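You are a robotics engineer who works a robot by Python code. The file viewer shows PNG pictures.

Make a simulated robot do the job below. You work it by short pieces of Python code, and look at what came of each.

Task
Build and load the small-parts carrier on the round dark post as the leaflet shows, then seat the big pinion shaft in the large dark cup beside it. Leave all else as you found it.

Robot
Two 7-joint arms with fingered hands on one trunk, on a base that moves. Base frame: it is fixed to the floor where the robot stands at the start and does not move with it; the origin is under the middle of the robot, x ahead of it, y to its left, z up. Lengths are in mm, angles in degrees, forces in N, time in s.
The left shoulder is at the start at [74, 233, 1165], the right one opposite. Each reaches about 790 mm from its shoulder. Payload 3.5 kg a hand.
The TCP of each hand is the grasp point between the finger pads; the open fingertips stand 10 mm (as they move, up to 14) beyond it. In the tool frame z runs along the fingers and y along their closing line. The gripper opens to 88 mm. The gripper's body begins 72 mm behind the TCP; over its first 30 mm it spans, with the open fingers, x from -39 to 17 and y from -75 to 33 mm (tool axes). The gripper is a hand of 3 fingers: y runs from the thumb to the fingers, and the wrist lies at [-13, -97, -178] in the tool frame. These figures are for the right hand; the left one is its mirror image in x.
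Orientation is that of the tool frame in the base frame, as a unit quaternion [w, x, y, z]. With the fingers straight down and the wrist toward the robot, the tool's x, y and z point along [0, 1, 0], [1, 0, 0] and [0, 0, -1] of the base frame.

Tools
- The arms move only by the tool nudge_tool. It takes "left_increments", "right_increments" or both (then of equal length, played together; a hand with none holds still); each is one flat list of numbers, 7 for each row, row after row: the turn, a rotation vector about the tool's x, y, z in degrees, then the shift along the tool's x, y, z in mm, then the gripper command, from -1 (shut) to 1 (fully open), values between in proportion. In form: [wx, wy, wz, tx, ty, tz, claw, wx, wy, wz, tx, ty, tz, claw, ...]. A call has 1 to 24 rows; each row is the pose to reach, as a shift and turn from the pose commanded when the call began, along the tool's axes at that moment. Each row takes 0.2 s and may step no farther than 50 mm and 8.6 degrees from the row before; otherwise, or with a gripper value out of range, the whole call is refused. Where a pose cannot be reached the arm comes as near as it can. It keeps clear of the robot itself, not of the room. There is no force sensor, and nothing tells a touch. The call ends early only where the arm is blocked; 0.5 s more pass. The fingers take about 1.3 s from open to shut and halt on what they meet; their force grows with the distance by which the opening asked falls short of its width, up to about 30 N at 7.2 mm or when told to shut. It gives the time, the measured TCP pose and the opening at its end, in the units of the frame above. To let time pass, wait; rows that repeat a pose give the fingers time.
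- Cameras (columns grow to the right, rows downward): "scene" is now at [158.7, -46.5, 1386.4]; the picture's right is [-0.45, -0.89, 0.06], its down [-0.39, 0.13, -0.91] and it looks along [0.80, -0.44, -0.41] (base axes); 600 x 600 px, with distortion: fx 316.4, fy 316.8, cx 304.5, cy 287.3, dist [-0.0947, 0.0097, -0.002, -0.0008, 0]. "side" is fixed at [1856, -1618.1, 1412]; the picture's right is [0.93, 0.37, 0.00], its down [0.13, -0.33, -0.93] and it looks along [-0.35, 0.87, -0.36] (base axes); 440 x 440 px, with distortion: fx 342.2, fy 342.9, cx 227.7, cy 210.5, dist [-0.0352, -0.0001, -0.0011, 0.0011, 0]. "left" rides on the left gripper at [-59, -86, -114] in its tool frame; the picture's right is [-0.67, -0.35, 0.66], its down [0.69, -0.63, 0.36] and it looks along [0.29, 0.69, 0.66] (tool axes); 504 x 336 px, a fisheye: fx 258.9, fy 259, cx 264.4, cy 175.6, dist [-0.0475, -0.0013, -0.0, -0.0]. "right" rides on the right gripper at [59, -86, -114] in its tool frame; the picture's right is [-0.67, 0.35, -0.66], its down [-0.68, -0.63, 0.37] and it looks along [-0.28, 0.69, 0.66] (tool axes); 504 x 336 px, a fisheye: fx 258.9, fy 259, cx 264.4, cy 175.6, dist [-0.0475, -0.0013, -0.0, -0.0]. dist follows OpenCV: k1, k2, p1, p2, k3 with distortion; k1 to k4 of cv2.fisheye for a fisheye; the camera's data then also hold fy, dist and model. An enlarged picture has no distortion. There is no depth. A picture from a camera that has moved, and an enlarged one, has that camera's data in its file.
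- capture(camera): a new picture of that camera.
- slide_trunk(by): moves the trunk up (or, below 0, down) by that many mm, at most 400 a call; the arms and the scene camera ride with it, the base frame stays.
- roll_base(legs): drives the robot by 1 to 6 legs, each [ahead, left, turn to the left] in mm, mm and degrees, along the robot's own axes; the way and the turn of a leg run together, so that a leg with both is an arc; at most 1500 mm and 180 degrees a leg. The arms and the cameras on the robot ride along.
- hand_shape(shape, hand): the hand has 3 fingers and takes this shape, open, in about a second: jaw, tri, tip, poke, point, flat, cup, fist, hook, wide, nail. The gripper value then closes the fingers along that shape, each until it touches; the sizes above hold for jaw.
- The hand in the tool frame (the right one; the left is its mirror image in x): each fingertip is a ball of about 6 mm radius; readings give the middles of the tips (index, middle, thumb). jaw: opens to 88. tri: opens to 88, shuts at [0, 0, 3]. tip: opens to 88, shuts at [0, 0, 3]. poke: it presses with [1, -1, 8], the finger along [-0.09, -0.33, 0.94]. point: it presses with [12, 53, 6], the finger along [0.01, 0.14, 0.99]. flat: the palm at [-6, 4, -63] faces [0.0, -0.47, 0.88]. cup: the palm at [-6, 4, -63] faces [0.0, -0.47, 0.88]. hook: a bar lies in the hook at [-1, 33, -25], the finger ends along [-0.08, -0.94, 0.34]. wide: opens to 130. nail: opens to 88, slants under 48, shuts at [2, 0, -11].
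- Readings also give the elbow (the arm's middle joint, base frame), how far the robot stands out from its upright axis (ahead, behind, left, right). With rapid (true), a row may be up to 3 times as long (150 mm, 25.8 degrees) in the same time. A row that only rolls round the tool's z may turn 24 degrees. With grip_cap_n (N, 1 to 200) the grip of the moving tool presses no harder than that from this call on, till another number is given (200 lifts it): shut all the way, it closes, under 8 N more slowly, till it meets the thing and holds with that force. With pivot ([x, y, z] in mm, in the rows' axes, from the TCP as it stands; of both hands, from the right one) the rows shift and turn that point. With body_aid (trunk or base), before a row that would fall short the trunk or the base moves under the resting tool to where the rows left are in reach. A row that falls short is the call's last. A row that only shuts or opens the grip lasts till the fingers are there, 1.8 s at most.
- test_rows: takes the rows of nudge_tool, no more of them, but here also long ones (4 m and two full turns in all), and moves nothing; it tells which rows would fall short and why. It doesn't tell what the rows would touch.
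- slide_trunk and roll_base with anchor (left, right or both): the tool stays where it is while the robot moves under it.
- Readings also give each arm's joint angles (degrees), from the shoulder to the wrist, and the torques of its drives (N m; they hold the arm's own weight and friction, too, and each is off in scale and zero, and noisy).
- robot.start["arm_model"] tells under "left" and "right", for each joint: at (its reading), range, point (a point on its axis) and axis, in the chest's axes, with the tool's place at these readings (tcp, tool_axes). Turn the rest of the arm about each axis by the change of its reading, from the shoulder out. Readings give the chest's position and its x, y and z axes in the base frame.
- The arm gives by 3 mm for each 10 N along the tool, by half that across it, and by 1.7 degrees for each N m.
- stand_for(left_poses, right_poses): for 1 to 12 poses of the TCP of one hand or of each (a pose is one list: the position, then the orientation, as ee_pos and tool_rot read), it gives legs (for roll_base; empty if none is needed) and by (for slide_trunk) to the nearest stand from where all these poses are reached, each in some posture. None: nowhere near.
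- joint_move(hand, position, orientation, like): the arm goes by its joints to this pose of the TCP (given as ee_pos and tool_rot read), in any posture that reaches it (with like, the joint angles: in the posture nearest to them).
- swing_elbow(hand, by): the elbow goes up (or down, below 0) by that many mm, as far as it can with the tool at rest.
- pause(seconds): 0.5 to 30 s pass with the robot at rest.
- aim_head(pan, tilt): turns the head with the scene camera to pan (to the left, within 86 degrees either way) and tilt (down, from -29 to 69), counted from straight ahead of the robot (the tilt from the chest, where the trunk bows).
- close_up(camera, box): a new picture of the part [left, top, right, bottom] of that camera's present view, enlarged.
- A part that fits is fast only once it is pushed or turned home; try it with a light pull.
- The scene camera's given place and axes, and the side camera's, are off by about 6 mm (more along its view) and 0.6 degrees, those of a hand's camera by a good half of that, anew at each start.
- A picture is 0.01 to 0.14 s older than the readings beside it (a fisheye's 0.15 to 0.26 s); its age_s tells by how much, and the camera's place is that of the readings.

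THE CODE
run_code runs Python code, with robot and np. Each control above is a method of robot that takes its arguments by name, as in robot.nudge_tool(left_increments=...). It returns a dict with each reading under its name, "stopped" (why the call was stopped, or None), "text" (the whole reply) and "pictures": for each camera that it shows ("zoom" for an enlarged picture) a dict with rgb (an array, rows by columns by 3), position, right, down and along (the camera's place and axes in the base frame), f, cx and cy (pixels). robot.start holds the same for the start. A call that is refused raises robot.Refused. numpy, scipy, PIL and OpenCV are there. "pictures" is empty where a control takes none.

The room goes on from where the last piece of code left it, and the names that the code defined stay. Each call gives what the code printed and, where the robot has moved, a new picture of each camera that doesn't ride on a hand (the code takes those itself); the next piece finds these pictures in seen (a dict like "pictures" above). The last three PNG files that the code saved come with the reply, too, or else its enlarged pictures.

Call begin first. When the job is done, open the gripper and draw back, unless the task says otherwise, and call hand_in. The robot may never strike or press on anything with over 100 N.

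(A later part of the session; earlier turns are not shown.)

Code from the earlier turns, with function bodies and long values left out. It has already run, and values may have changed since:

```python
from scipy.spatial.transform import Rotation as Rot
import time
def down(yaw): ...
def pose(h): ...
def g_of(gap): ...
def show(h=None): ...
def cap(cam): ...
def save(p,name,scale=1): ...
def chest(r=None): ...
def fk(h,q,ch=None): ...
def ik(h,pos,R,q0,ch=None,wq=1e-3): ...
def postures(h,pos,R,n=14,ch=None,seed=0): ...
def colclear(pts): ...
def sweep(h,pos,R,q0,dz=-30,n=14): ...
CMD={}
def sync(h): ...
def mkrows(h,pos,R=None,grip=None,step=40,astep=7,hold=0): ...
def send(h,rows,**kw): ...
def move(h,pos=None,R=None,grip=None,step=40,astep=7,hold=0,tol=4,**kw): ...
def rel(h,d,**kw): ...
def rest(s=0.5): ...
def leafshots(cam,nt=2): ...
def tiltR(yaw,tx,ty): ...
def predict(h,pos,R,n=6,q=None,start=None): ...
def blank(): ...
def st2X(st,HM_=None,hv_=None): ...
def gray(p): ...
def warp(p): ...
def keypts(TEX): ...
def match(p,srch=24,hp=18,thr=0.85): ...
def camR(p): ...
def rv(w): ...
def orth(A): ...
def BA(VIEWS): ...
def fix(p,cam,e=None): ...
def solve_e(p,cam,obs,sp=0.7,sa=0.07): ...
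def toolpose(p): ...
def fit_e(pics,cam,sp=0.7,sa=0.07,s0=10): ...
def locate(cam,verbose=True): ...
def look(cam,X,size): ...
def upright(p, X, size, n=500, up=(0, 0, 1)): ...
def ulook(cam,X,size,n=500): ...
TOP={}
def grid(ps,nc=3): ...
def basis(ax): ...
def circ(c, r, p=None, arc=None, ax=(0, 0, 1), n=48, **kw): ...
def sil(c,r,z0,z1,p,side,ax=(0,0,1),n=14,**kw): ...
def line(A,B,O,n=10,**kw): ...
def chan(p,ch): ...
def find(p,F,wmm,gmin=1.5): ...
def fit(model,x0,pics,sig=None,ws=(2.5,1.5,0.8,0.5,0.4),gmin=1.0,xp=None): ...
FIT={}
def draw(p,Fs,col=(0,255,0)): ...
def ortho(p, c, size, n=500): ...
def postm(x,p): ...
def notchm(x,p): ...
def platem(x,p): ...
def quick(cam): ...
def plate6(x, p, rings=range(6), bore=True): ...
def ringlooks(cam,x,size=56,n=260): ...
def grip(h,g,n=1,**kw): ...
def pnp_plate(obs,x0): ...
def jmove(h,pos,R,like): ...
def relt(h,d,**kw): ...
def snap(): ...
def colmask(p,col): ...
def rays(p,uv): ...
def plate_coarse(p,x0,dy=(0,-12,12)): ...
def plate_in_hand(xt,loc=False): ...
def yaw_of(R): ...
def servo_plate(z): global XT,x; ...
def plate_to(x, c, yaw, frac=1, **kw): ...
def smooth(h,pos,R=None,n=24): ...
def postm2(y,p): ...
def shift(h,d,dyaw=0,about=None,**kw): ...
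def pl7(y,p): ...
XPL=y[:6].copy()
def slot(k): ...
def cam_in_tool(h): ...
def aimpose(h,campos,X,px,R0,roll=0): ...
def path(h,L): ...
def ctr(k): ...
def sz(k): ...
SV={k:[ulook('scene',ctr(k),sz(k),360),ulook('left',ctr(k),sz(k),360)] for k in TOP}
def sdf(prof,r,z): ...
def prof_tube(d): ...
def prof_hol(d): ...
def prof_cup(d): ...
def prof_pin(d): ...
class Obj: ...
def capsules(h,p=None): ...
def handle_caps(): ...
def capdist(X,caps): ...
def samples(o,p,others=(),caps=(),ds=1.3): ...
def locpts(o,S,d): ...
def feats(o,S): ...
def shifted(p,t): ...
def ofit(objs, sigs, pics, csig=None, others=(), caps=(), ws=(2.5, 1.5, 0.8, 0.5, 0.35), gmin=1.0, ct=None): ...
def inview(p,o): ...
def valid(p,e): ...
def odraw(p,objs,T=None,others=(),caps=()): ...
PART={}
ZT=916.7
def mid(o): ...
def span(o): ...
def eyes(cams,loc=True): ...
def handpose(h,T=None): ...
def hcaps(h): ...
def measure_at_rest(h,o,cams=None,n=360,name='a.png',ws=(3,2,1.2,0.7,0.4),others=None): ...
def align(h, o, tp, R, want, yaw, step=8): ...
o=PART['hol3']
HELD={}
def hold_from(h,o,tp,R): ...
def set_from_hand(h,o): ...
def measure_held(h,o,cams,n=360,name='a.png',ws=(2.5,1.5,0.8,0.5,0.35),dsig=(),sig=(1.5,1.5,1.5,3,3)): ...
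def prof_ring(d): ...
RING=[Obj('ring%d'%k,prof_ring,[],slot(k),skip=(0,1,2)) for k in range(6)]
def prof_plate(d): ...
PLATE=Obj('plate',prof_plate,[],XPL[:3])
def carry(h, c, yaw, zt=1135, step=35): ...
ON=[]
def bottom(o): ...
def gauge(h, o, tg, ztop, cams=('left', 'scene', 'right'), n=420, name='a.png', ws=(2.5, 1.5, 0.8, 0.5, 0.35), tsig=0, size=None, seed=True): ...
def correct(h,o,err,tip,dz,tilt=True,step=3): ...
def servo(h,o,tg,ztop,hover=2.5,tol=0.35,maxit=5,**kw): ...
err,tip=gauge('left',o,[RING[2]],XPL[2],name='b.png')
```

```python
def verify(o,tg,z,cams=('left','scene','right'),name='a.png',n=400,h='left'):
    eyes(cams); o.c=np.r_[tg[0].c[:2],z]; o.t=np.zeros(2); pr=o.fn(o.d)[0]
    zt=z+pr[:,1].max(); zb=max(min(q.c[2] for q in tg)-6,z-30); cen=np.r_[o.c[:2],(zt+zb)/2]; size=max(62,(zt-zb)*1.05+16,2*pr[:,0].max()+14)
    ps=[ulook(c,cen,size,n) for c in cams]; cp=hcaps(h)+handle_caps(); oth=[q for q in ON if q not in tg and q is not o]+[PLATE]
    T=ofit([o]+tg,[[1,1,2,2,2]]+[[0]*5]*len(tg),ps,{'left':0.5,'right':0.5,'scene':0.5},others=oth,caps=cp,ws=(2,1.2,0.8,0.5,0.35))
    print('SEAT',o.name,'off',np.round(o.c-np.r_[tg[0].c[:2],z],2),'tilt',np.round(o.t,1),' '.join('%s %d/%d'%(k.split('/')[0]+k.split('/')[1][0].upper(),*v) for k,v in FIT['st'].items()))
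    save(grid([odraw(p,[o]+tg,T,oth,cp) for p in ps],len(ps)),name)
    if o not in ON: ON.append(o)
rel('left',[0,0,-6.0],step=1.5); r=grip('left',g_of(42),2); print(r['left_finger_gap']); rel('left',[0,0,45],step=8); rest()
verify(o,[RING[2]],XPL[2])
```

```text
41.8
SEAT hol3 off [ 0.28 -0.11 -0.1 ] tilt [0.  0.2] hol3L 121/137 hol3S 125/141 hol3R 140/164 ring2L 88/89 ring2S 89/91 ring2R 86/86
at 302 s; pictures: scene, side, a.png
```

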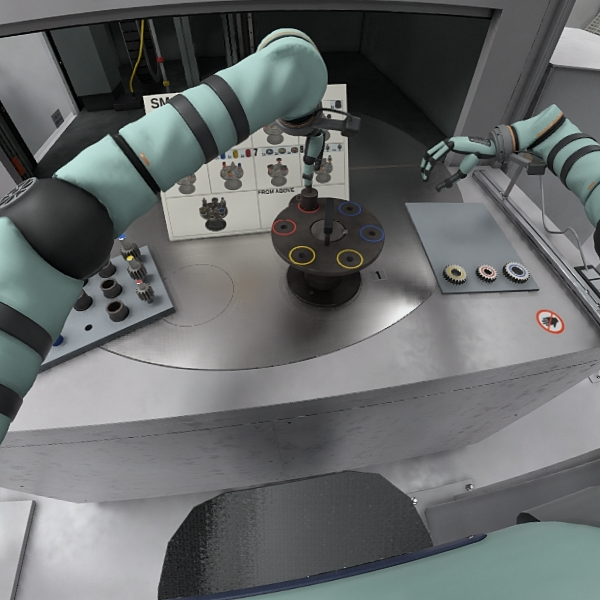

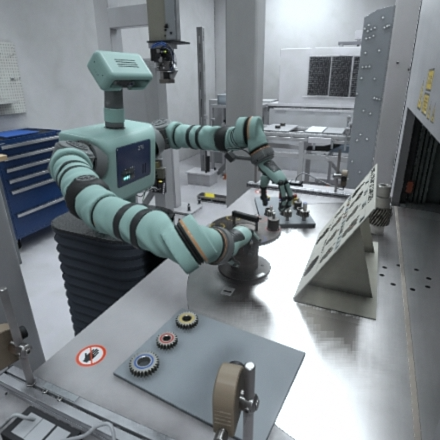

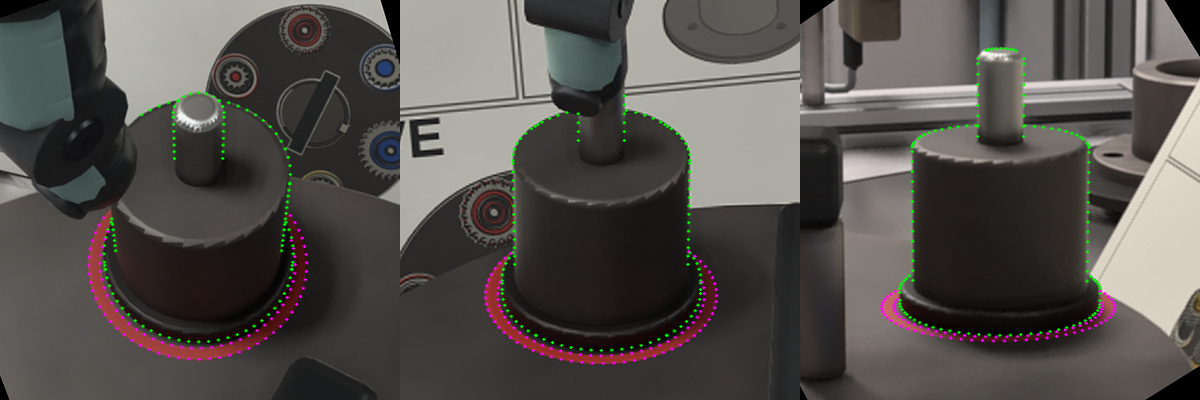

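```python
def nomcaps(h,tp,R,gap):
    sx=-1 if h=='left' else 1; y=gap/2+5.7; out=[]
    for i,T in enumerate([[5*sx,y,3],[-9*sx,y,3],[0,-y-1,2]]):
        T=np.array(T,float)
        K=[T,T+[0,10,-17],T+[0,18,-40],T+[0,18,-80]] if i<2 else [T,T+[0,-9,-14],T+[0,-20,-40],T+[0,-22,-80]]
        rad=[6.5,8,9] if i<2 else [7,10,15]
        for j in range(3): out.append((tp+R@K[j],tp+R@K[j+1],rad[j]))
    return out
def clearance(h,c,want,yaw,gap,obst,handle=False):
    R=down(yaw); tp=np.array(c)-R@np.array(want,float); best=99
    for A,B,r in nomcaps(h,tp,R,gap):
        X=np.linspace(A,B,6)
        for q in obst:
            L=X-q.c; best=min(best,sdf(q.fn(q.d)[0],np.hypot(L[:,0],L[:,1]),L[:,2]).min()-r)
        if handle: best=min(best,capdist(X,handle_caps()).min()-r+2)
    return round(float(best),1)
def tray_obst(o): return [q for q in PART.values() if q is not o and q not in ON]
def pick(h,o,yaw,zg,gap,capn,lift=16,x0=1.5,zt=1135,top=None):
    want=[x0 if h=='left' else -x0,0,zg]; cl=clearance(h,o.c,want,yaw,gap,tray_obst(o)); print('pick clearance',cl)
    if cl<2: return False
    top=o.fn(o.d)[0][:,1].max() if top is None else top; g=o.c-down(yaw)@[want[0],0,top+20]
    p0=CMD[h][0]; move(h,[p0[0],p0[1],max(p0[2],zt)],step=30); move(h,[g[0],g[1],zt-20],down(yaw),grip=g_of(gap),step=40); move(h,g,step=20); rest()
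    tp,R,L=measure_at_rest(h,o)
    if np.hypot(L[0]-want[0],L[1])>7: return False
    for it in range(3):
        align(h,o,tp,R,want,yaw); rest(); tp,R,L=measure_at_rest(h,o)
        if np.hypot(L[0]-want[0],L[1])<0.8 and abs(L[2]-zg)<1.5: break
    if np.hypot(L[0]-want[0],L[1])>1.6: return False
    hold_from(h,o,tp,R)
    r=grip(h,-1,2,grip_cap_n=capn); print('closed',r[h+'_finger_gap'],r[h+'_fingertips'])
    rel(h,[0,0,lift],step=2.5); rest(); o.skip=()
    measure_held(h,o,[h,'scene']); return True
for k,zg,nm in [(4,22.5,'hol'),(0,22.5,'hol')]:
    print(k,[(y,clearance('left',slot(k),[1.5,0,zg],y,42,ON,True)) for y in(-70,-55,-40,-22,-5,10,25)])
o=PART['hol2']; ok=pick('left',o,-22.5,22.5,44,7); print(ok)
```

```text
4 [(-70, -2.2), (-55, -3.8), (-40, 1.9), (-22, 12.2), (-5, 23.0), (10, 31.6), (25, 38.3)]
0 [(-70, 24.9), (-55, 32.2), (-40, 42.0), (-22, 55.7), (-5, 47.1), (10, 38.4), (25, 31.2)]
pick clearance 13.8
hol2 at [1583.  -338.9  917. ] in tool [-0.9 -1.  64.3] {'hol2/left': [133, 141], 'hol2/scene': [151, 175]} tilt [0.04 0.1 ]
hol2 at [1582.7 -339.2  917.3] in tool [ 1.7  0.7 21.4] {'hol2/left': [116, 138], 'hol2/scene': [159, 178]} tilt [0.12 0.03]
closed 21.8 [[-5.0, 16.3, 4.6], [10.5, 18.4, 4.2], [0.4, -19.0, 3.0]]
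hol2 held [1585.4 -336.4  932.8] tilt [ 0.3 -4.8] in tool [ 4.1  2.  21.8] [-2.  -4.2] {'hol2/left': [65, 88], 'hol2/scene': [36, 76]} gap 22.0
True
at 314 s; pictures: scene, side, a.png
```

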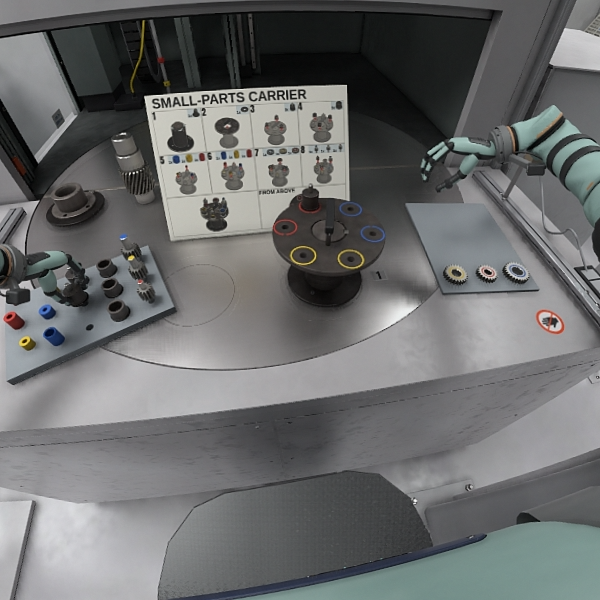

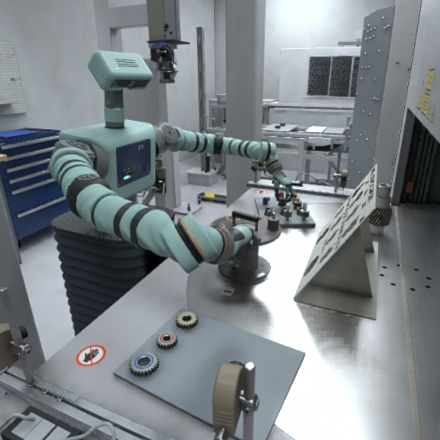

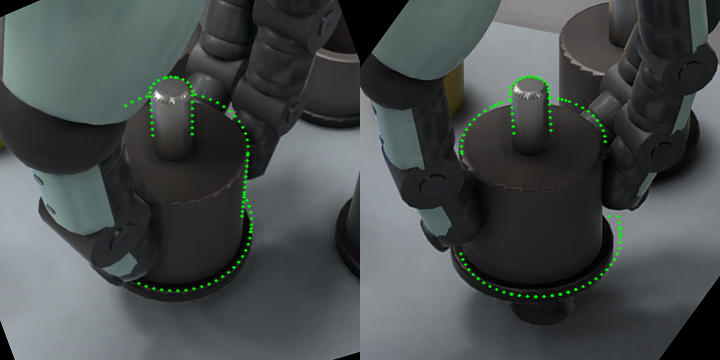

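```python
_ofit=ofit
def ofit(objs,sigs,pics,csig=None,others=(),caps=(),ws=(2.5,1.5,0.8,0.5,0.35),gmin=1.0,starts=None):
    o=objs[0]; saved=[(q.c.copy(),q.t.copy(),q.d.copy()) for q in objs]; best=None
    def restore(sv):
        for q,(c,t,d) in zip(objs,sv): q.c=c.copy();q.t=t.copy();q.d=d.copy()
    free_z=sigs[0][2]>1
    starts=starts or ([(0,0,0),(-2,0,0),(2,0,0),(0,2,0),(0,-2,0)]+([(0,0,-1.5),(0,0,1.5)] if free_z else []))
    for k,d in enumerate(starts):
        restore(saved); o.c=o.c+np.array(d,float)
        try:
            s0=[list(s_) for s_ in sigs]; s0[0]=s0[0][:3]+[0,0]
            T=_ofit(objs,s0,pics,csig,others,caps,ws[:2],gmin)
            T=_ofit(objs,sigs,pics,csig,others,caps,(1.5,)+tuple(ws[2:]),gmin,ct=T)
        except ValueError: continue
        a=np.array(list(FIT['st'].values())); sc=a[:,0].sum(); ai=np.array([v for kk,v in FIT['st'].items() if kk.startswith(o.name)])
        fr=ai[:,0].sum()/max(1,ai[:,1].sum())
        if best is None or sc>best[0]: best=(sc,[(q.c.copy(),q.t.copy(),q.d.copy()) for q in objs],T,dict(FIT),fr)
        if fr>0.76 and sc==best[0]: break
    restore(best[1]); FIT.clear(); FIT.update(best[3]); FIT['frac']=best[4]; return best[2]
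HELD['left']=(np.array([1.5,-0.5,22]),np.array([0,0,-1.]))
t0=time.time(); measure_held('left',o,['left','scene']); print(time.time()-t0)
```

```text
hol2 held [1581.4 -337.1  933.1] tilt [-0.4 -0.1] in tool [ 2.  -1.4 21.5] [ 0.4 -0.1] {'hol2/left': [87, 99], 'hol2/scene': [116, 128]} gap 22.0
13.268940925598145
at 314 s; pictures: a.png
```

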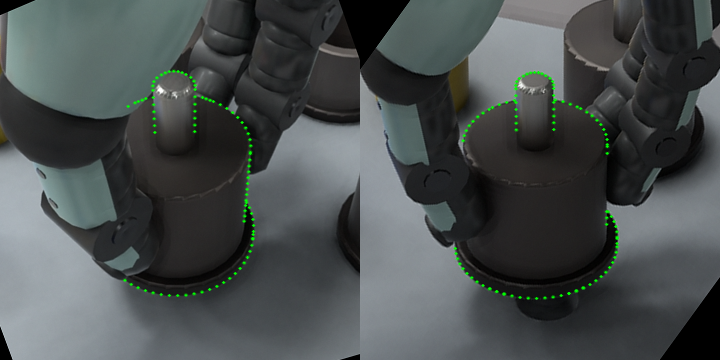

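```python
def servo(h,o,tg,ztop,hover=2.5,tol=0.5,maxit=6,**kw):
    for it in range(maxit):
        err,tip=gauge(h,o,tg,ztop,**kw)
        if FIT['frac']<0.55: print('POOR FIT'); return None
        if np.hypot(*err[:2])<tol and abs(err[2]-hover)<1.3 and np.linalg.norm(o.t)<1.0: return err
        if np.hypot(*err[:2])>8 or np.linalg.norm(o.t)>12 or it==maxit-1: print('NOT ALIGNED'); return None
        e=err.copy()
        if np.hypot(*err[:2])<2: e[:2]*=0.75
        hv_=hover+(2 if (np.hypot(*err[:2])>1.5 and err[2]>hover+4) else 0)
        correct(h,o,e,tip,hv_-err[2] if abs(err[2]-hv_)>0.7 else 0)
def start_in(h,o,tg,ztop,err,depth=4,**kw):
    rel(h,[-0.3*err[0],-0.3*err[1],-(err[2]+depth)],step=1); rest(); e,tip=gauge(h,o,tg,ztop,**kw)
    ok=e[2]<-depth+1.3 and np.hypot(*e[:2])<1.0 and np.linalg.norm(o.t)<2.5
    print('entered' if ok else 'NOT ENTERED'); return e if ok else None
def finish(h,o,tg,zseat,gap,up=45,extra=0.4,**kw):
    rel(h,[0,0,zseat-o.c[2]-extra],step=1.5); r=grip(h,g_of(gap),2)
    if r[h+'_finger_gap']<gap-3: r=grip(h,g_of(gap),2)
    rel(h,[0,0,up],step=8); rest(); verify(o,tg,zseat,h=h,**kw)
def place_holder(o,k,yaw):
    print('place clearance',clearance('left',slot(k),HELD['left'][0],yaw,42,ON,True))
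    carry('left',slot(k)+[0,0,20],yaw); rest()
    err=servo('left',o,[RING[k]],XPL[2])
    if err is None: return False
    e=start_in('left',o,[RING[k]],XPL[2],err)
    if e is None: return False
    finish('left',o,[RING[k]],XPL[2],42,name='b.png'); return True
t0=time.time(); print(place_holder(o,4,-5),time.time()-t0); show('left')
```

```text
place clearance 22.7
hol2 tip err [1.32 0.86 6.3 ] tilt [-1.5  1. ] in tool [ 2.6 -1.4 22.7] hol2L 72/100 hol2S 86/106 hol2R 104/131 ring4L 79/82 ring4S 96/98 ring4R 81/124
hol2 tip err [1.03 0.26 2.93] tilt [ 0.3 -0.2] in tool [ 2.5 -1.5 22.6] hol2L 65/101 hol2S 77/102 hol2R 105/130 ring4L 75/75 ring4S 91/95 ring4R 93/112
hol2 tip err [0.31 0.33 3.13] tilt [0.2 0.1] in tool [ 2.6 -1.5 22.7] hol2L 65/100 hol2S 80/101 hol2R 102/127 ring4L 76/76 ring4S 90/94 ring4R 93/112
hol2 tip err [-0.15  0.16 -3.64] tilt [-0.6 -0.2] in tool [ 2.1 -1.6 23. ] hol2L 83/102 hol2S 65/91 hol2R 79/112 ring4L 69/69 ring4S 86/86 ring4R 69/81
entered
SEAT hol2 off [-0.58 -0.15 -0.27] tilt [-0.3  0.4] hol2L 110/141 hol2S 61/137 hol2R 87/108 ring4L 91/92 ring4S 91/94 ring4R 54/55
True 195.16645193099976
left [1530.6 -756.8 1098.3] yaw -5.1 z [0.021, 0.033, -0.999] gap 41.4 elbow [1411.6, -452.6, 1256.1] q [101.7, 26.1, -68.9, 97.2, 98.3, -114.3, 122.4]
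base [1050.7, -682.0, -0.3] out [638.0, 244.0, 308.0, 573.0] chest [1056.1, -684.8, 1189.5] t 331.1
at 331 s; pictures: scene, side, a.png, b.png
```

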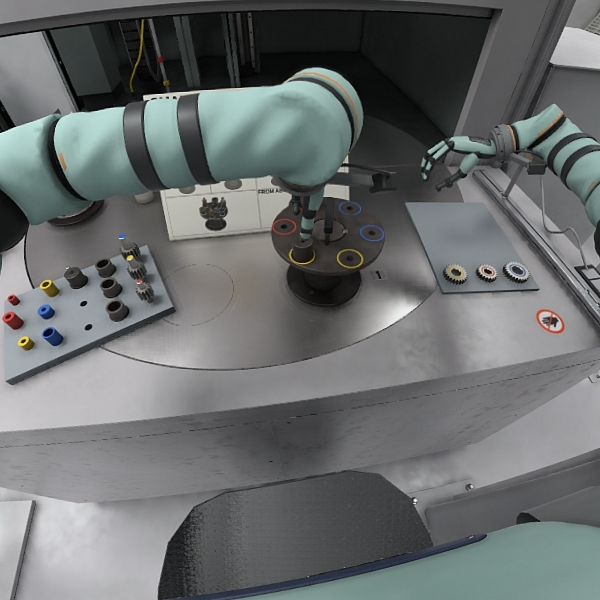

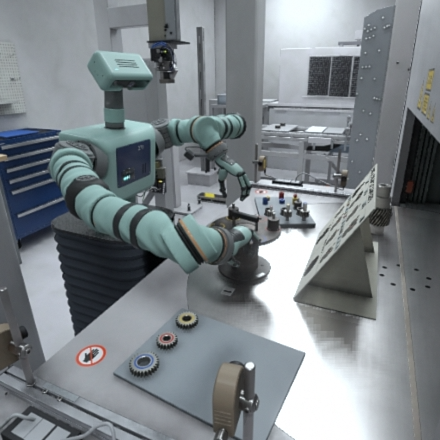

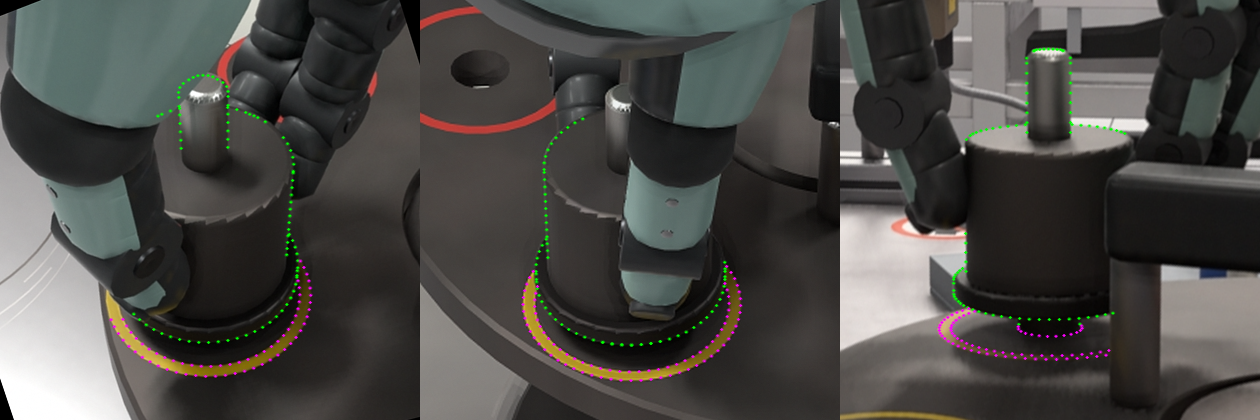

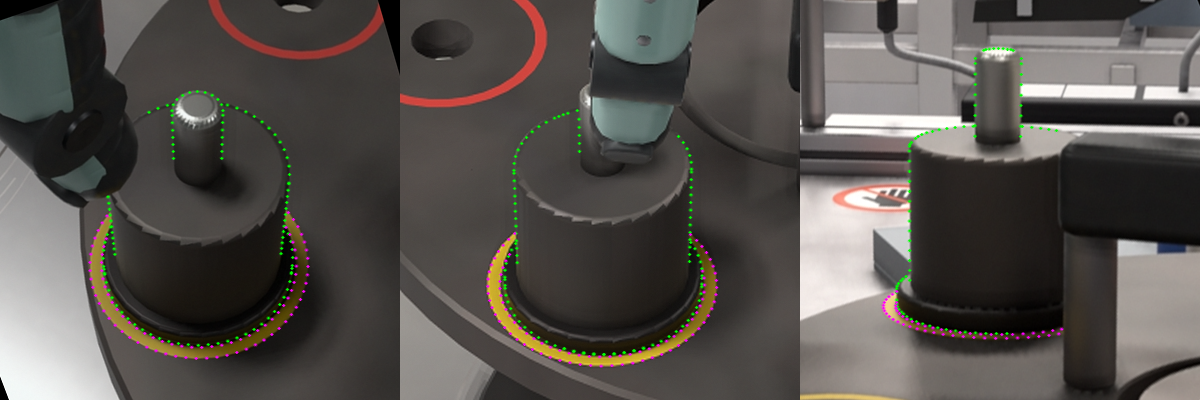

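```python
o=PART['hol1']; ok=pick('left',o,-22.5,22.5,44,7); print(ok); show('left')
```

```text
pick clearance 14.6
hol1 at [1640.5 -315.3  917. ] in tool [-0.9 -2.  63.8] {'hol1/left': [134, 140], 'hol1/scene': [155, 166]} tilt [0.2 0.1]
hol1 at [1639.9 -315.9  917.5] in tool [ 1.3 -0.7 21.9] {'hol1/left': [105, 125], 'hol1/scene': [148, 157]} tilt [0.06 0.06]
closed 25.1 [[-4.6, 17.8, 4.4], [9.9, 17.7, 4.1], [0.6, -19.8, 3.0]]
hol1 held [1640.  -313.4  934.1] tilt [0.6 0.6] in tool [ 2.  -1.  22.1] [-0.2  0.8] {'hol1/left': [96, 112], 'hol1/scene': [115, 124]} gap 24.6
True
left [1640.8 -317.1  957.7] yaw -22.8 z [0.002, 0.001, -1.0] gap 24.6 elbow [1273.2, -201.8, 1117.0] q [46.7, 65.9, -32.7, 82.2, 95.6, -68.3, 14.2]
base [1050.7, -682.0, -0.3] out [638.0, 245.0, 553.0, 571.0] chest [1056.6, -683.5, 1189.0] t 343.4
at 343 s; pictures: scene, side, a.png
```

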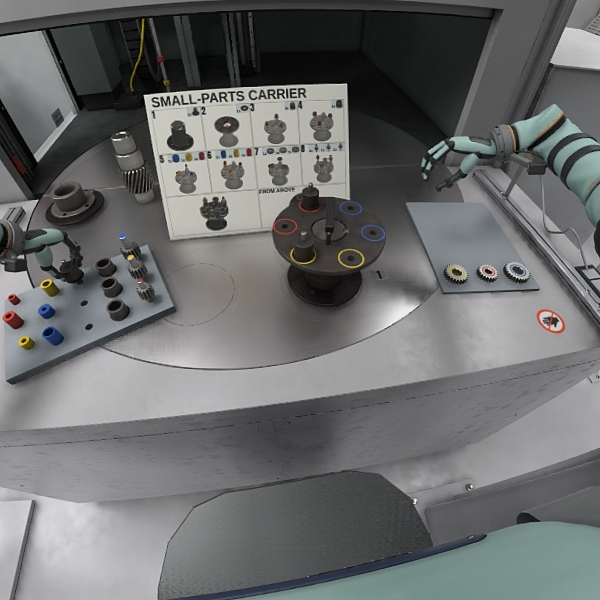

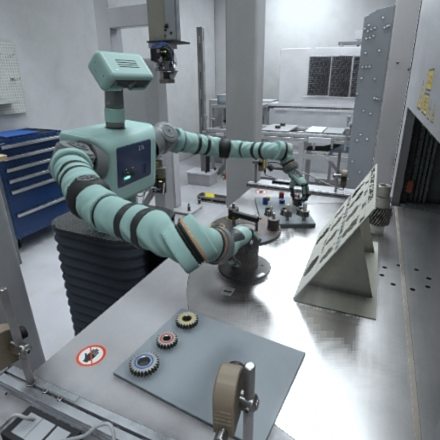

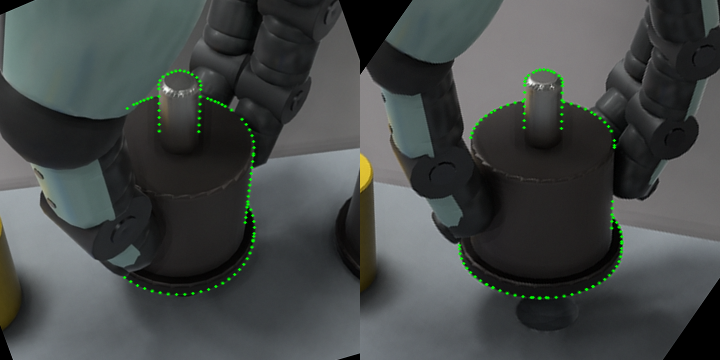

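```python
t0=time.time(); print(place_holder(o,0,-22.5),time.time()-t0); show('left')
import os
os.remove('a.png')
```

```text
place clearance 55.6
move err left [-1.453  0.024  3.8  ] [-0.138 -0.022  0.087]
hol1 tip err [ 3.03 -2.01  6.34] tilt [0.2 0. ] in tool [ 2.  -0.9 22.1] hol1L 67/110 hol1S 89/105 hol1R 147/166 ring0L 77/83 ring0S 110/112 ring0R 143/154
hol1 tip err [-0.22  0.65  3.63] tilt [-1.3 -1. ] in tool [ 1.7 -1.  22.4] hol1L 60/116 hol1S 84/102 hol1R 151/168 ring0L 74/74 ring0S 96/100 ring0R 145/151
hol1 tip err [-0.02  0.3   3.02] tilt [0.6 0.1] in tool [ 1.7 -0.9 22.4] hol1L 62/110 hol1S 80/105 hol1R 150/163 ring0L 72/72 ring0S 95/97 ring0R 133/139
hol1 tip err [-0.43  0.26 -4.52] tilt [-0.7 -0.1] in tool [ 1.4 -0.2 23.2] hol1L 83/110 hol1S 87/105 hol1R 94/139 ring0L 67/67 ring0S 86/87 ring0R 90/97
entered
SEAT hol1 off [-0.35  0.31  0.01] tilt [0.2 0.2] hol1L 113/139 hol1S 91/137 hol1R 135/154 ring0L 87/88 ring0S 92/93 ring0R 85/86
True 148.11832690238953
left [1563.9 -882.1 1099.2] yaw -22.4 z [-0.001, 0.012, -1.0] gap 41.9 elbow [1394.6, -561.4, 1231.6] q [103.6, 4.7, -62.3, 63.2, 86.8, -95.6, 85.8]
base [1050.7, -682.0, -0.3] out [638.0, 244.0, 309.0, 573.0] chest [1056.8, -684.4, 1189.1] t 361.5
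at 362 s; pictures: scene, side, b.png
```

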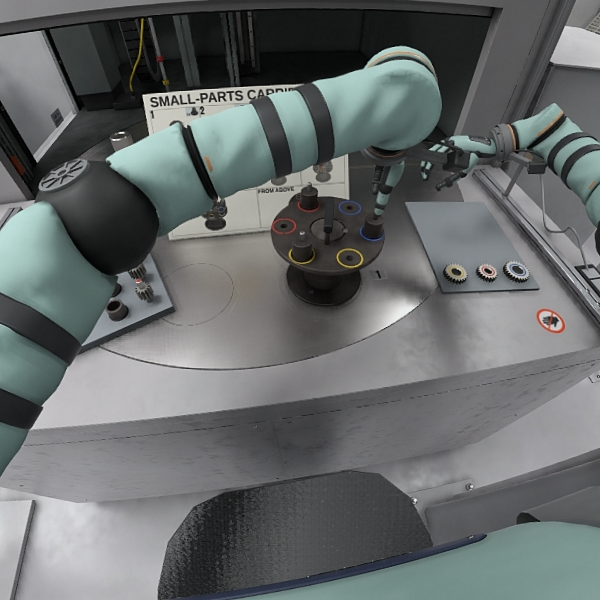

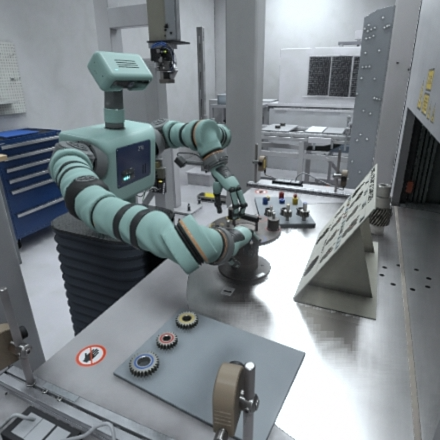

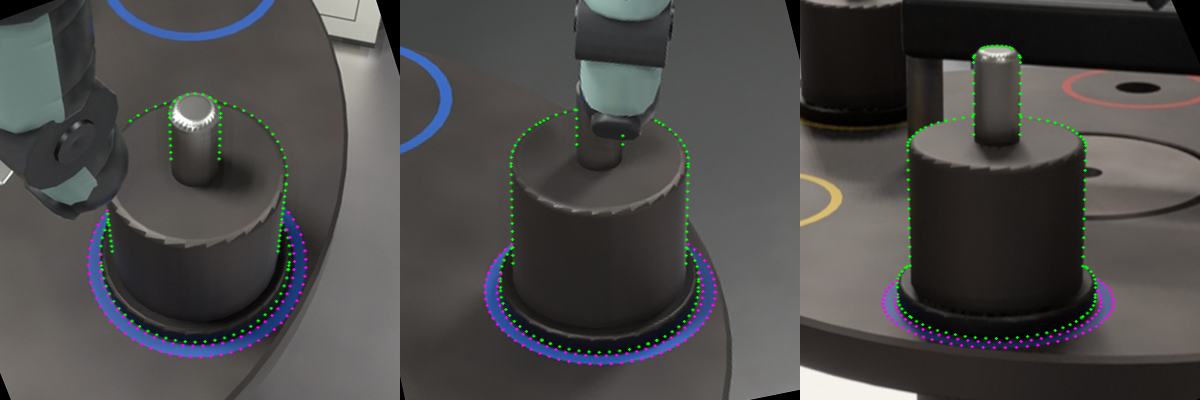

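```python
for k,rs,Rg,g0,g1,H in [('pinB',8,17.6,28,52,82),('pinY',6.5,15.4,24,47,75),('pinR',5,13.6,18,40,68)]:
    PART[k]=Obj(k,prof_pin,[rs,H,Rg,g0,g1,rs-1.2],TOP[k],skip=(1,2,3,4,5))
    q=PART[k]; T=_ofit([q],[[2,2,2,1,1,.5,0,0,0,0,.5]],SV[k],dict(left=0.5),ws=(2,1.2,0.7,0.4)); print(k,np.round(q.c,1),np.round(q.t,1),np.round(q.d,2),FIT['st']); q.T=T
def gearlines(q,p):
    return [circ(q.c-[0,0,q.d[3]],q.d[2],col=(255,0,0)),circ(q.c-[0,0,q.d[4]],q.d[2],p,(-90,90),col=(255,0,0)),circ(np.r_[q.c[:2],ZT],q.d[0]+.3,p,(-90,90),n=12,col=(255,255,0))]
save(grid([draw(dict(p,rgb=odraw(p,[PART[k]],PART[k].T)),gearlines(PART[k],p)) for i in(0,1) for k in ['pinB','pinY','pinR'] for p in [SV[k][i]]],3),'b.png')
for k in(3,1,5):
    print(k,[(y,clearance('left',slot(k),[1.5,0,18],y,42,ON,True)) for y in(-70,-55,-40,-22,-5,10,25)])
o=PART['cup3']; ok=pick('left',o,-22.5,17.5,44,7); print(ok)
```

```text
pinB [1684.9 -422.6  985.4] [-0.1 -0.1] [ 8.04 82.   17.6  28.   52.    6.75] {'pinB/scene': [69, 89], 'pinB/left': [84, 89]}
pinY [1627.8 -446.1  979. ] [-0.  -0.1] [ 6.47 75.   15.4  24.   47.    5.26] {'pinY/scene': [70, 72], 'pinY/left': [57, 70]}
pinR [1570.3 -470.   972.8] [-0.  -0.2] [ 4.96 68.   13.6  18.   40.    3.76] {'pinR/scene': [52, 59], 'pinR/left': [43, 51]}
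3 [(-70, 17.5), (-55, 15.4), (-40, 15.8), (-22, 17.6), (-5, 16.8), (10, 12.9), (25, 15.1)]
1 [(-70, -8.0), (-55, -2.8), (-40, 5.9), (-22, 17.7), (-5, 16.3), (10, 12.5), (25, 14.8)]
5 [(-70, 16.7), (-55, 14.7), (-40, 15.0), (-22, 16.9), (-5, 8.8), (10, 0.1), (25, -5.6)]
pick clearance 13.1
cup3 at [1547.8 -416.3  916.9] in tool [-1.  -1.7 42. ] {'cup3/left': [115, 119], 'cup3/scene': [175, 176]} tilt [0.23 0.19]
cup3 at [1548.1 -416.1  916.9] in tool [ 1.3  0.4 17.6] {'cup3/left': [117, 136], 'cup3/scene': [166, 170]} tilt [ 0.07 -0.24]
closed 25.8 [[-4.9, 17.9, 3.2], [9.1, 17.9, 4.7], [-0.9, -19.3, 2.2]]
cup3 held [1547.6 -415.1  934. ] tilt [0.7 0.2] in tool [ 1.9 -0.6 17.6] [-0.8  0.6] {'cup3/left': [86, 94], 'cup3/scene': [115, 123]} gap 24.0
True
at 375 s; pictures: scene, side, b.png, a.png
```

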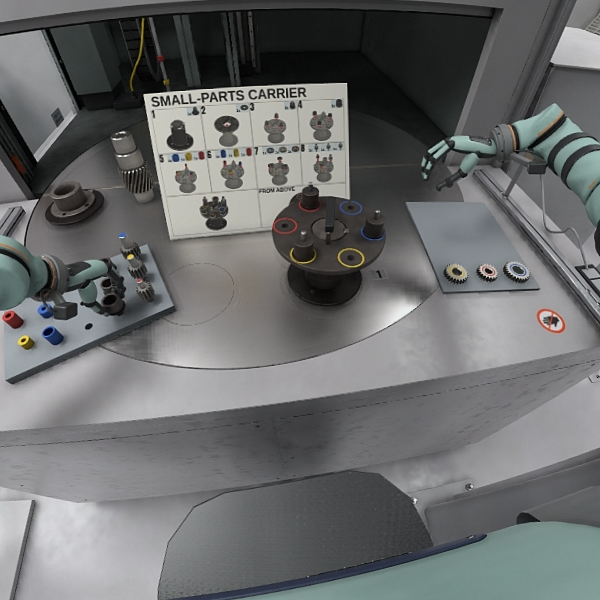

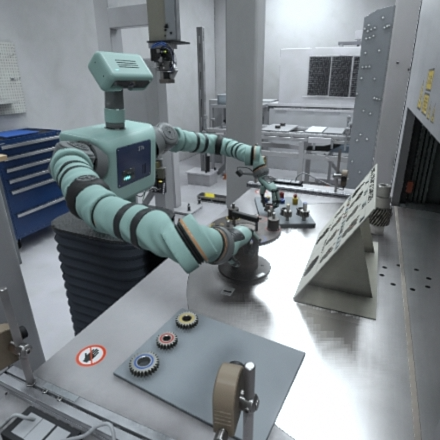

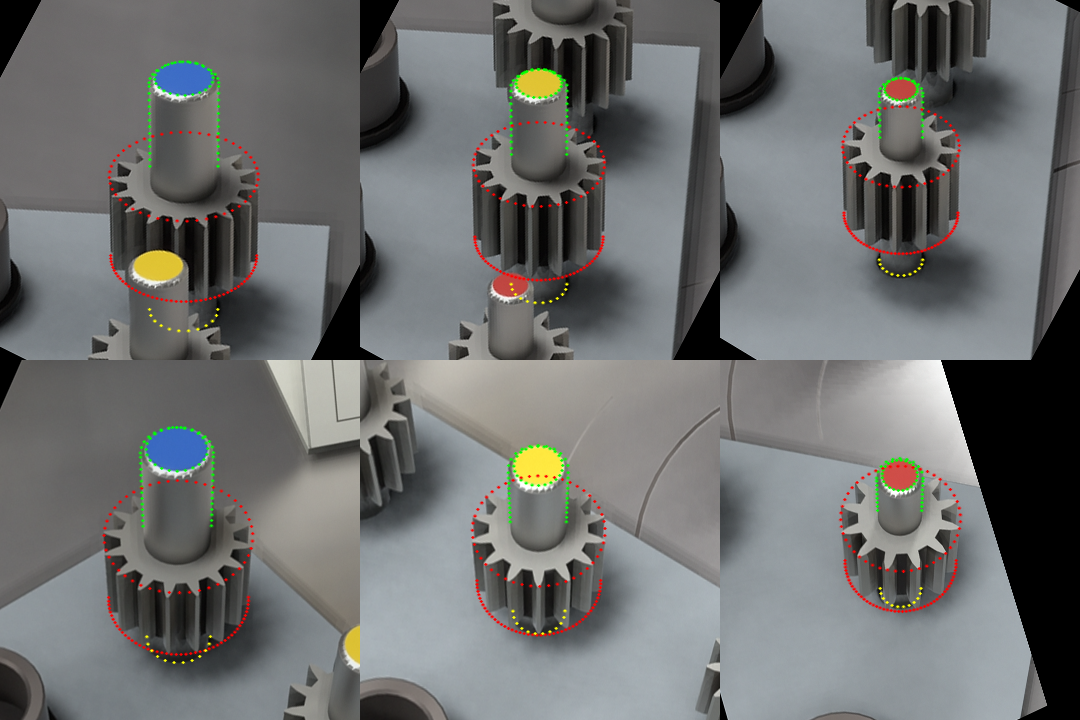

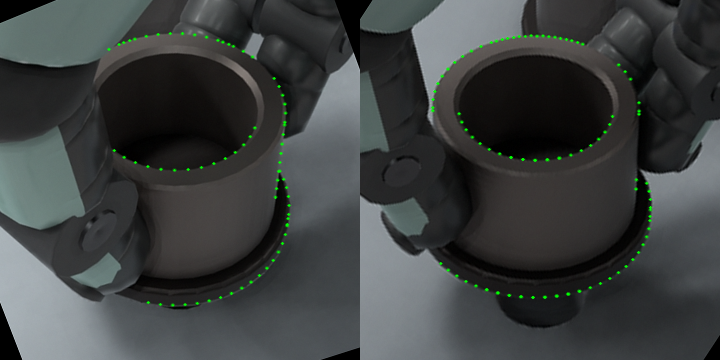

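```python
PART['pinB'].d[3:5]=[30,54]
t0=time.time(); print(place_holder(o,3,-22.5),time.time()-t0); show('left')
os.remove('a.png')
```

```text
place clearance 16.6
cup3 tip err [1.99 1.42 7.54] tilt [-4.2  1.8] in tool [ 3.7 -1.4 19.7] cup3L 84/88 cup3S 96/99 cup3R 43/51 ring3L 80/81 ring3S 116/120 ring3R 117/120
cup3 tip err [0.14 1.5  4.3 ] tilt [1.5 0.7] in tool [ 3.9 -1.5 19.6] cup3L 86/87 cup3S 81/95 cup3R 51/55 ring3L 77/78 ring3S 101/105 ring3R 115/121
cup3 tip err [-0.83  0.82  2.62] tilt [ 0.3 -0.4] in tool [ 4.1 -1.4 19.6] cup3L 89/93 cup3S 85/97 cup3R 55/59 ring3L 68/68 ring3S 95/98 ring3R 113/119
move err left [-3.459 -1.041  2.643] [-0.1    0.218 -0.048]
cup3 tip err [0.42 1.27 2.08] tilt [0.4 0.7] in tool [ 4.8 -1.7 19.3] cup3L 79/85 cup3S 86/96 cup3R 52/58 ring3L 69/69 ring3S 99/103 ring3R 111/116
cup3 tip err [ 0.45 -0.06  2.2 ] tilt [-0.5 -0.6] in tool [ 4.3 -1.5 19.5] cup3L 80/87 cup3S 79/93 cup3R 56/59 ring3L 67/67 ring3S 94/100 ring3R 110/115
cup3 tip err [-0.34 -0.47 -3.69] tilt [ 0.4 -1. ] in tool [ 4.5 -1.8 19.2] cup3L 77/83 cup3S 78/94 cup3R 73/75 ring3L 57/57 ring3S 86/87 ring3R 99/104
entered
SEAT cup3 off [-0.52  0.05 -0.09] tilt [-0.   0.3] cup3L 100/124 cup3S 120/150 cup3R 51/64 ring3L 88/88 ring3S 91/93 ring3R 84/84
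True 179.58772373199463
left [1601.2 -739.3 1094.2] yaw -22.5 z [0.054, 0.017, -0.998] gap 40.1 elbow [1415.4, -425.1, 1209.3] q [91.6, 28.1, -59.8, 87.7, 84.7, -96.3, 82.9]
base [1050.7, -682.0, -0.3] out [638.0, 244.0, 320.0, 573.0] chest [1056.3, -684.3, 1191.6] t 393.6
at 394 s; pictures: scene, side, b.png
```

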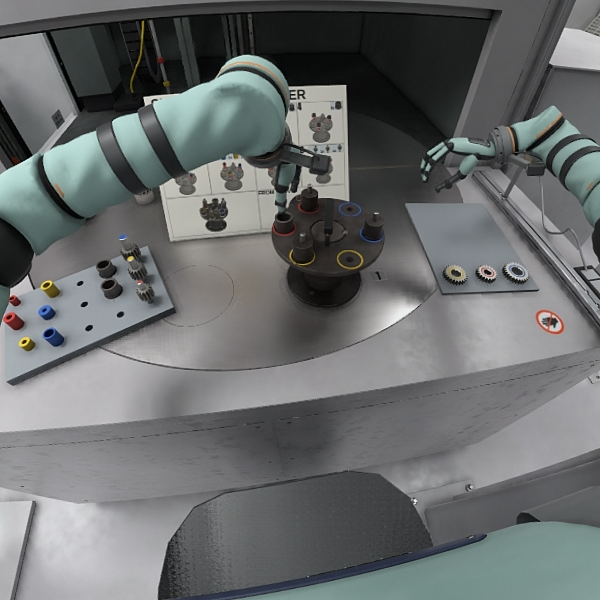

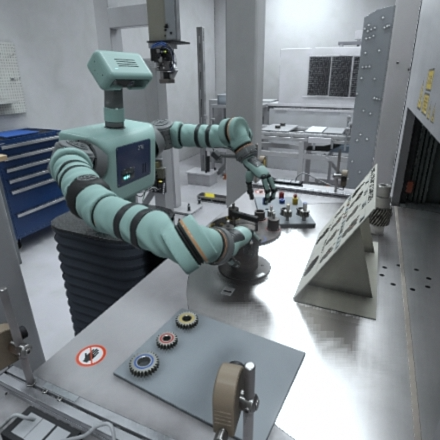

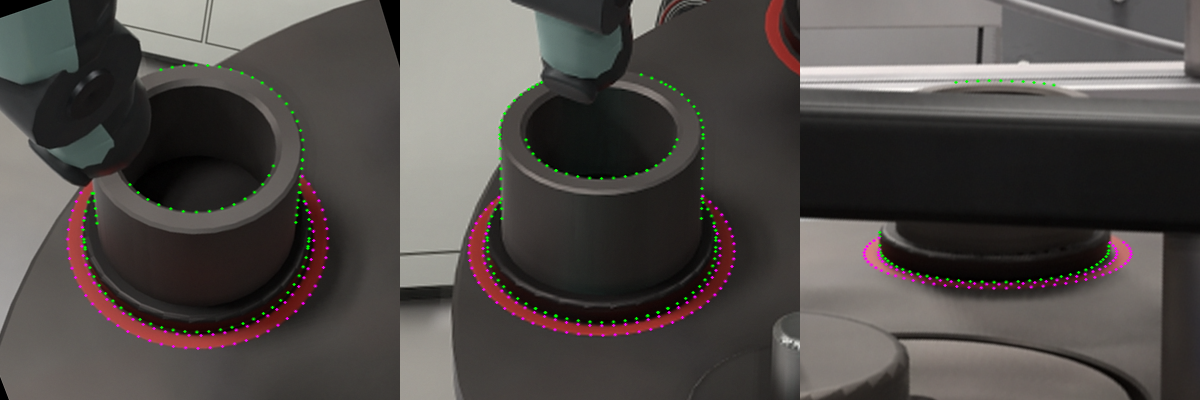

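```python
def glide(h,pos,R=None,v=22):
    p0,R0=CMD[h]; R=R0 if R is None else R
    n=int(np.clip(np.ceil(max(np.linalg.norm(np.array(pos)-p0)/v,np.degrees(Rot.from_matrix(R0.T@R).magnitude())/4)),5,24))
    return smooth(h,pos,R,n)
def resync(h,k=0.5):
    tp,R=handpose(h); p0,R0=CMD[h]
    if np.linalg.norm(tp-p0)<8: CMD[h]=(p0+k*(tp-p0),orth(R0+k*(R-R0)))
def carry(h,c,yaw,zt=1135):
    resync(h); Rw=down(yaw); ax=Rw@HELD[h][1]; w=np.cross(ax,[0,0,1]); Rw=rv(np.degrees(w))@Rw
    p0,R0=CMD[h]; g=np.array(c,float)-Rw@HELD[h][0]; zt=max(zt,g[2])
    glide(h,[p0[0],p0[1],zt],v=14); glide(h,[g[0],g[1],zt],Rw); glide(h,g,v=8)
resync('left')
o=PART['cup2']; ok=pick('left',o,-22.5,17.5,44,8); print(ok)
```

```text
pick clearance 11.2
cup2 at [1605.4 -392.4  916.9] in tool [-0.6 -0.4 42.9] {'cup2/left': [112, 119], 'cup2/scene': [164, 172]} tilt [ 0.04 -0.02]
cup2 at [1605.5 -392.4  916.9] in tool [ 2.6  0.5 18.6] {'cup2/left': [104, 127], 'cup2/scene': [149, 157]} tilt [ 0.14 -0.07]
cup2 at [1605.5 -392.4  916.9] in tool [ 0.5 -0.3 17.7] {'cup2/left': [115, 136], 'cup2/scene': [143, 154]} tilt [ 0.15 -0.06]
cup2 at [1605.7 -392.3  916.8] in tool [ 1.7  0.7 17.3] {'cup2/left': [103, 136], 'cup2/scene': [147, 156]} tilt [-0.41  0.01]
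closed 26.0 [[-5.2, 18.1, 2.6], [10.5, 17.8, 3.0], [0.1, -20.4, 2.7]]
cup2 held [1605.4 -391.6  932.9] tilt [0.8 0.2] in tool [ 2.3  0.1 17.3] [-0.8  0.1] {'cup2/left': [97, 103], 'cup2/scene': [107, 111]} gap 23.2
True
at 408 s; pictures: scene, side, a.png
```

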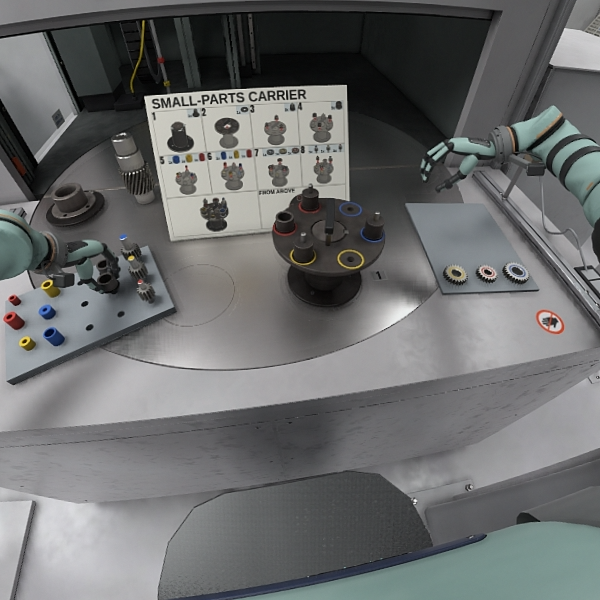

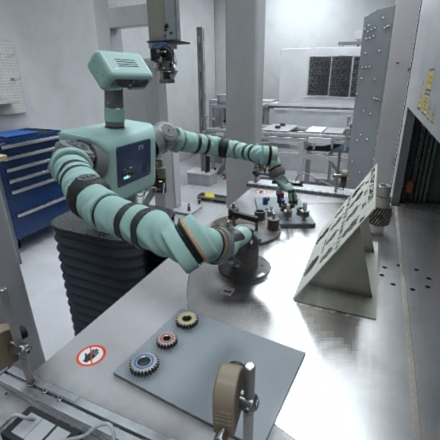

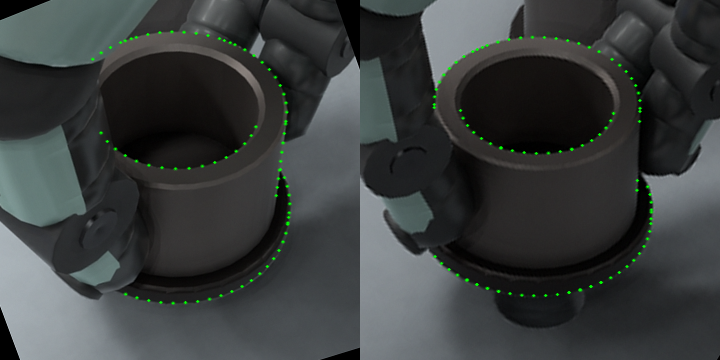

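```python
t0=time.time(); print(place_holder(o,1,-17),time.time()-t0); show('left')
os.remove('a.png')
```

```text
place clearance 21.0
cup2 tip err [-0.35 -0.86  8.07] tilt [-1.1 -0. ] in tool [ 1.9 -0.2 17. ] cup2L 82/98 cup2S 94/104 cup2R 136/149 ring1L 74/75 ring1S 122/130 ring1R 158/158
cup2 tip err [0.63 0.03 3.22] tilt [0.3 0.9] in tool [ 2.3 -0.  16.9] cup2L 85/94 cup2S 99/111 cup2R 137/143 ring1L 68/68 ring1S 105/110 ring1R 149/150
cup2 tip err [-0.07 -1.07  3.13] tilt [ 0.1 -0. ] in tool [ 2.1 -0.3 16.6] cup2L 86/95 cup2S 94/102 cup2R 136/142 ring1L 66/66 ring1S 102/108 ring1R 146/147
cup2 tip err [ 0.34 -0.63  3.2 ] tilt [ 0.1 -0.2] in tool [ 1.9 -0.2 16.9] cup2L 73/91 cup2S 94/105 cup2R 138/144 ring1L 64/65 ring1S 104/107 ring1R 148/150
cup2 tip err [-0.14  0.31  3.27] tilt [ 0.  -0.3] in tool [ 2.2 -0.1 16.9] cup2L 79/95 cup2S 95/103 cup2R 138/143 ring1L 68/69 ring1S 101/106 ring1R 148/151
cup2 tip err [ 0.13 -0.09 -3.82] tilt [0.4 0. ] in tool [ 2.2 -0.4 16.7] cup2L 77/95 cup2S 86/101 cup2R 113/124 ring1L 61/61 ring1S 87/89 ring1R 103/107
entered
SEAT cup2 off [-0.04  0.27 -0.14] tilt [0.  0.2] cup2L 108/118 cup2S 111/135 cup2R 125/152 ring1L 84/85 ring1S 91/91 ring1R 86/86
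True 203.30845379829407
left [1638.3 -864.  1091.7] yaw -16.8 z [0.015, 0.004, -1.0] gap 40.8 elbow [1384.8, -586.0, 1232.0] q [104.7, 0.2, -61.6, 41.9, 82.5, -86.0, 72.8]
base [1050.7, -682.0, -0.3] out [642.0, 244.0, 311.0, 573.0] chest [1056.4, -685.3, 1189.5] t 431.2
at 431 s; pictures: scene, side, b.png
```

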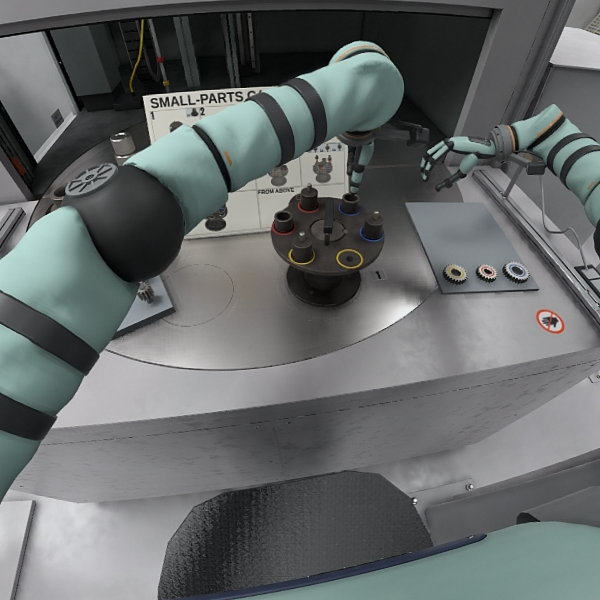

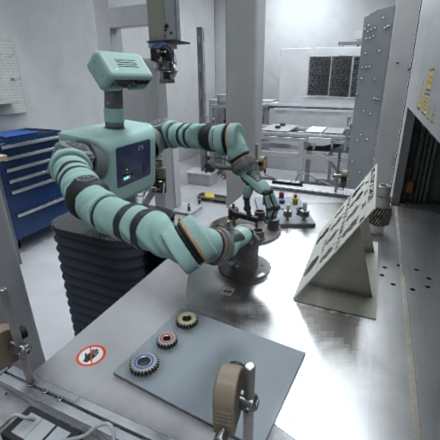

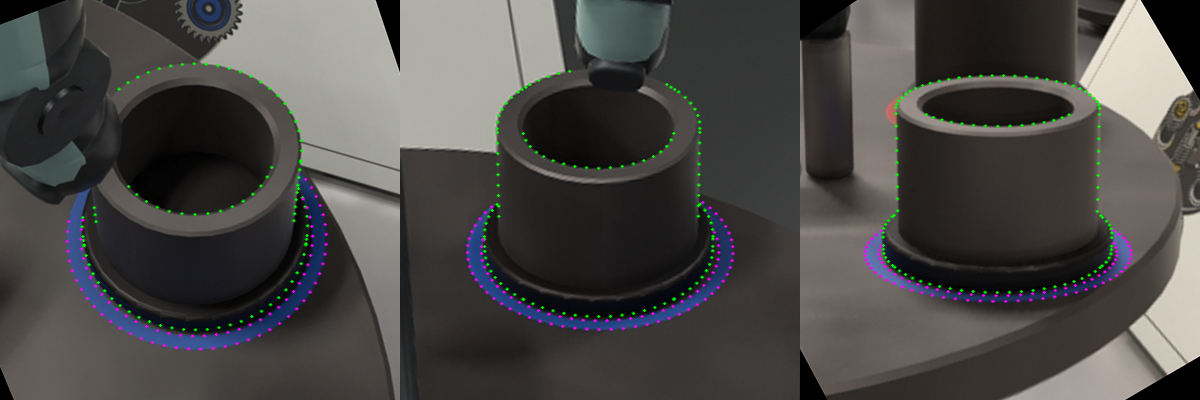

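```python
resync('left')
o=PART['cup1']; ok=pick('left',o,-22.5,17.5,44,8); print(ok)
```

```text
pick clearance 9.1
cup1 at [1663.  -368.6  916.8] in tool [ 2.1 -0.1 43.9] {'cup1/left': [107, 116], 'cup1/scene': [151, 154]} tilt [ 0.19 -0.01]
cup1 at [1663.4 -368.5  916.7] in tool [ 1.  -1.1 16.7] {'cup1/left': [103, 121], 'cup1/scene': [133, 138]} tilt [0.1  0.02]
cup1 at [1663.3 -368.5  916.6] in tool [ 1.8  0.2 17.5] {'cup1/left': [104, 127], 'cup1/scene': [137, 144]} tilt [-0.27  0.12]
closed 23.3 [[-5.5, 17.0, 4.8], [9.2, 18.5, 3.1], [-0.1, -20.0, 3.1]]
cup1 held [1662.5 -367.   933.1] tilt [1.2 0.6] in tool [ 2.7 -0.2 17.5] [-0.9  0.7] {'cup1/left': [92, 100], 'cup1/scene': [105, 113]} gap 23.3
True
at 445 s; pictures: scene, side, a.png
```

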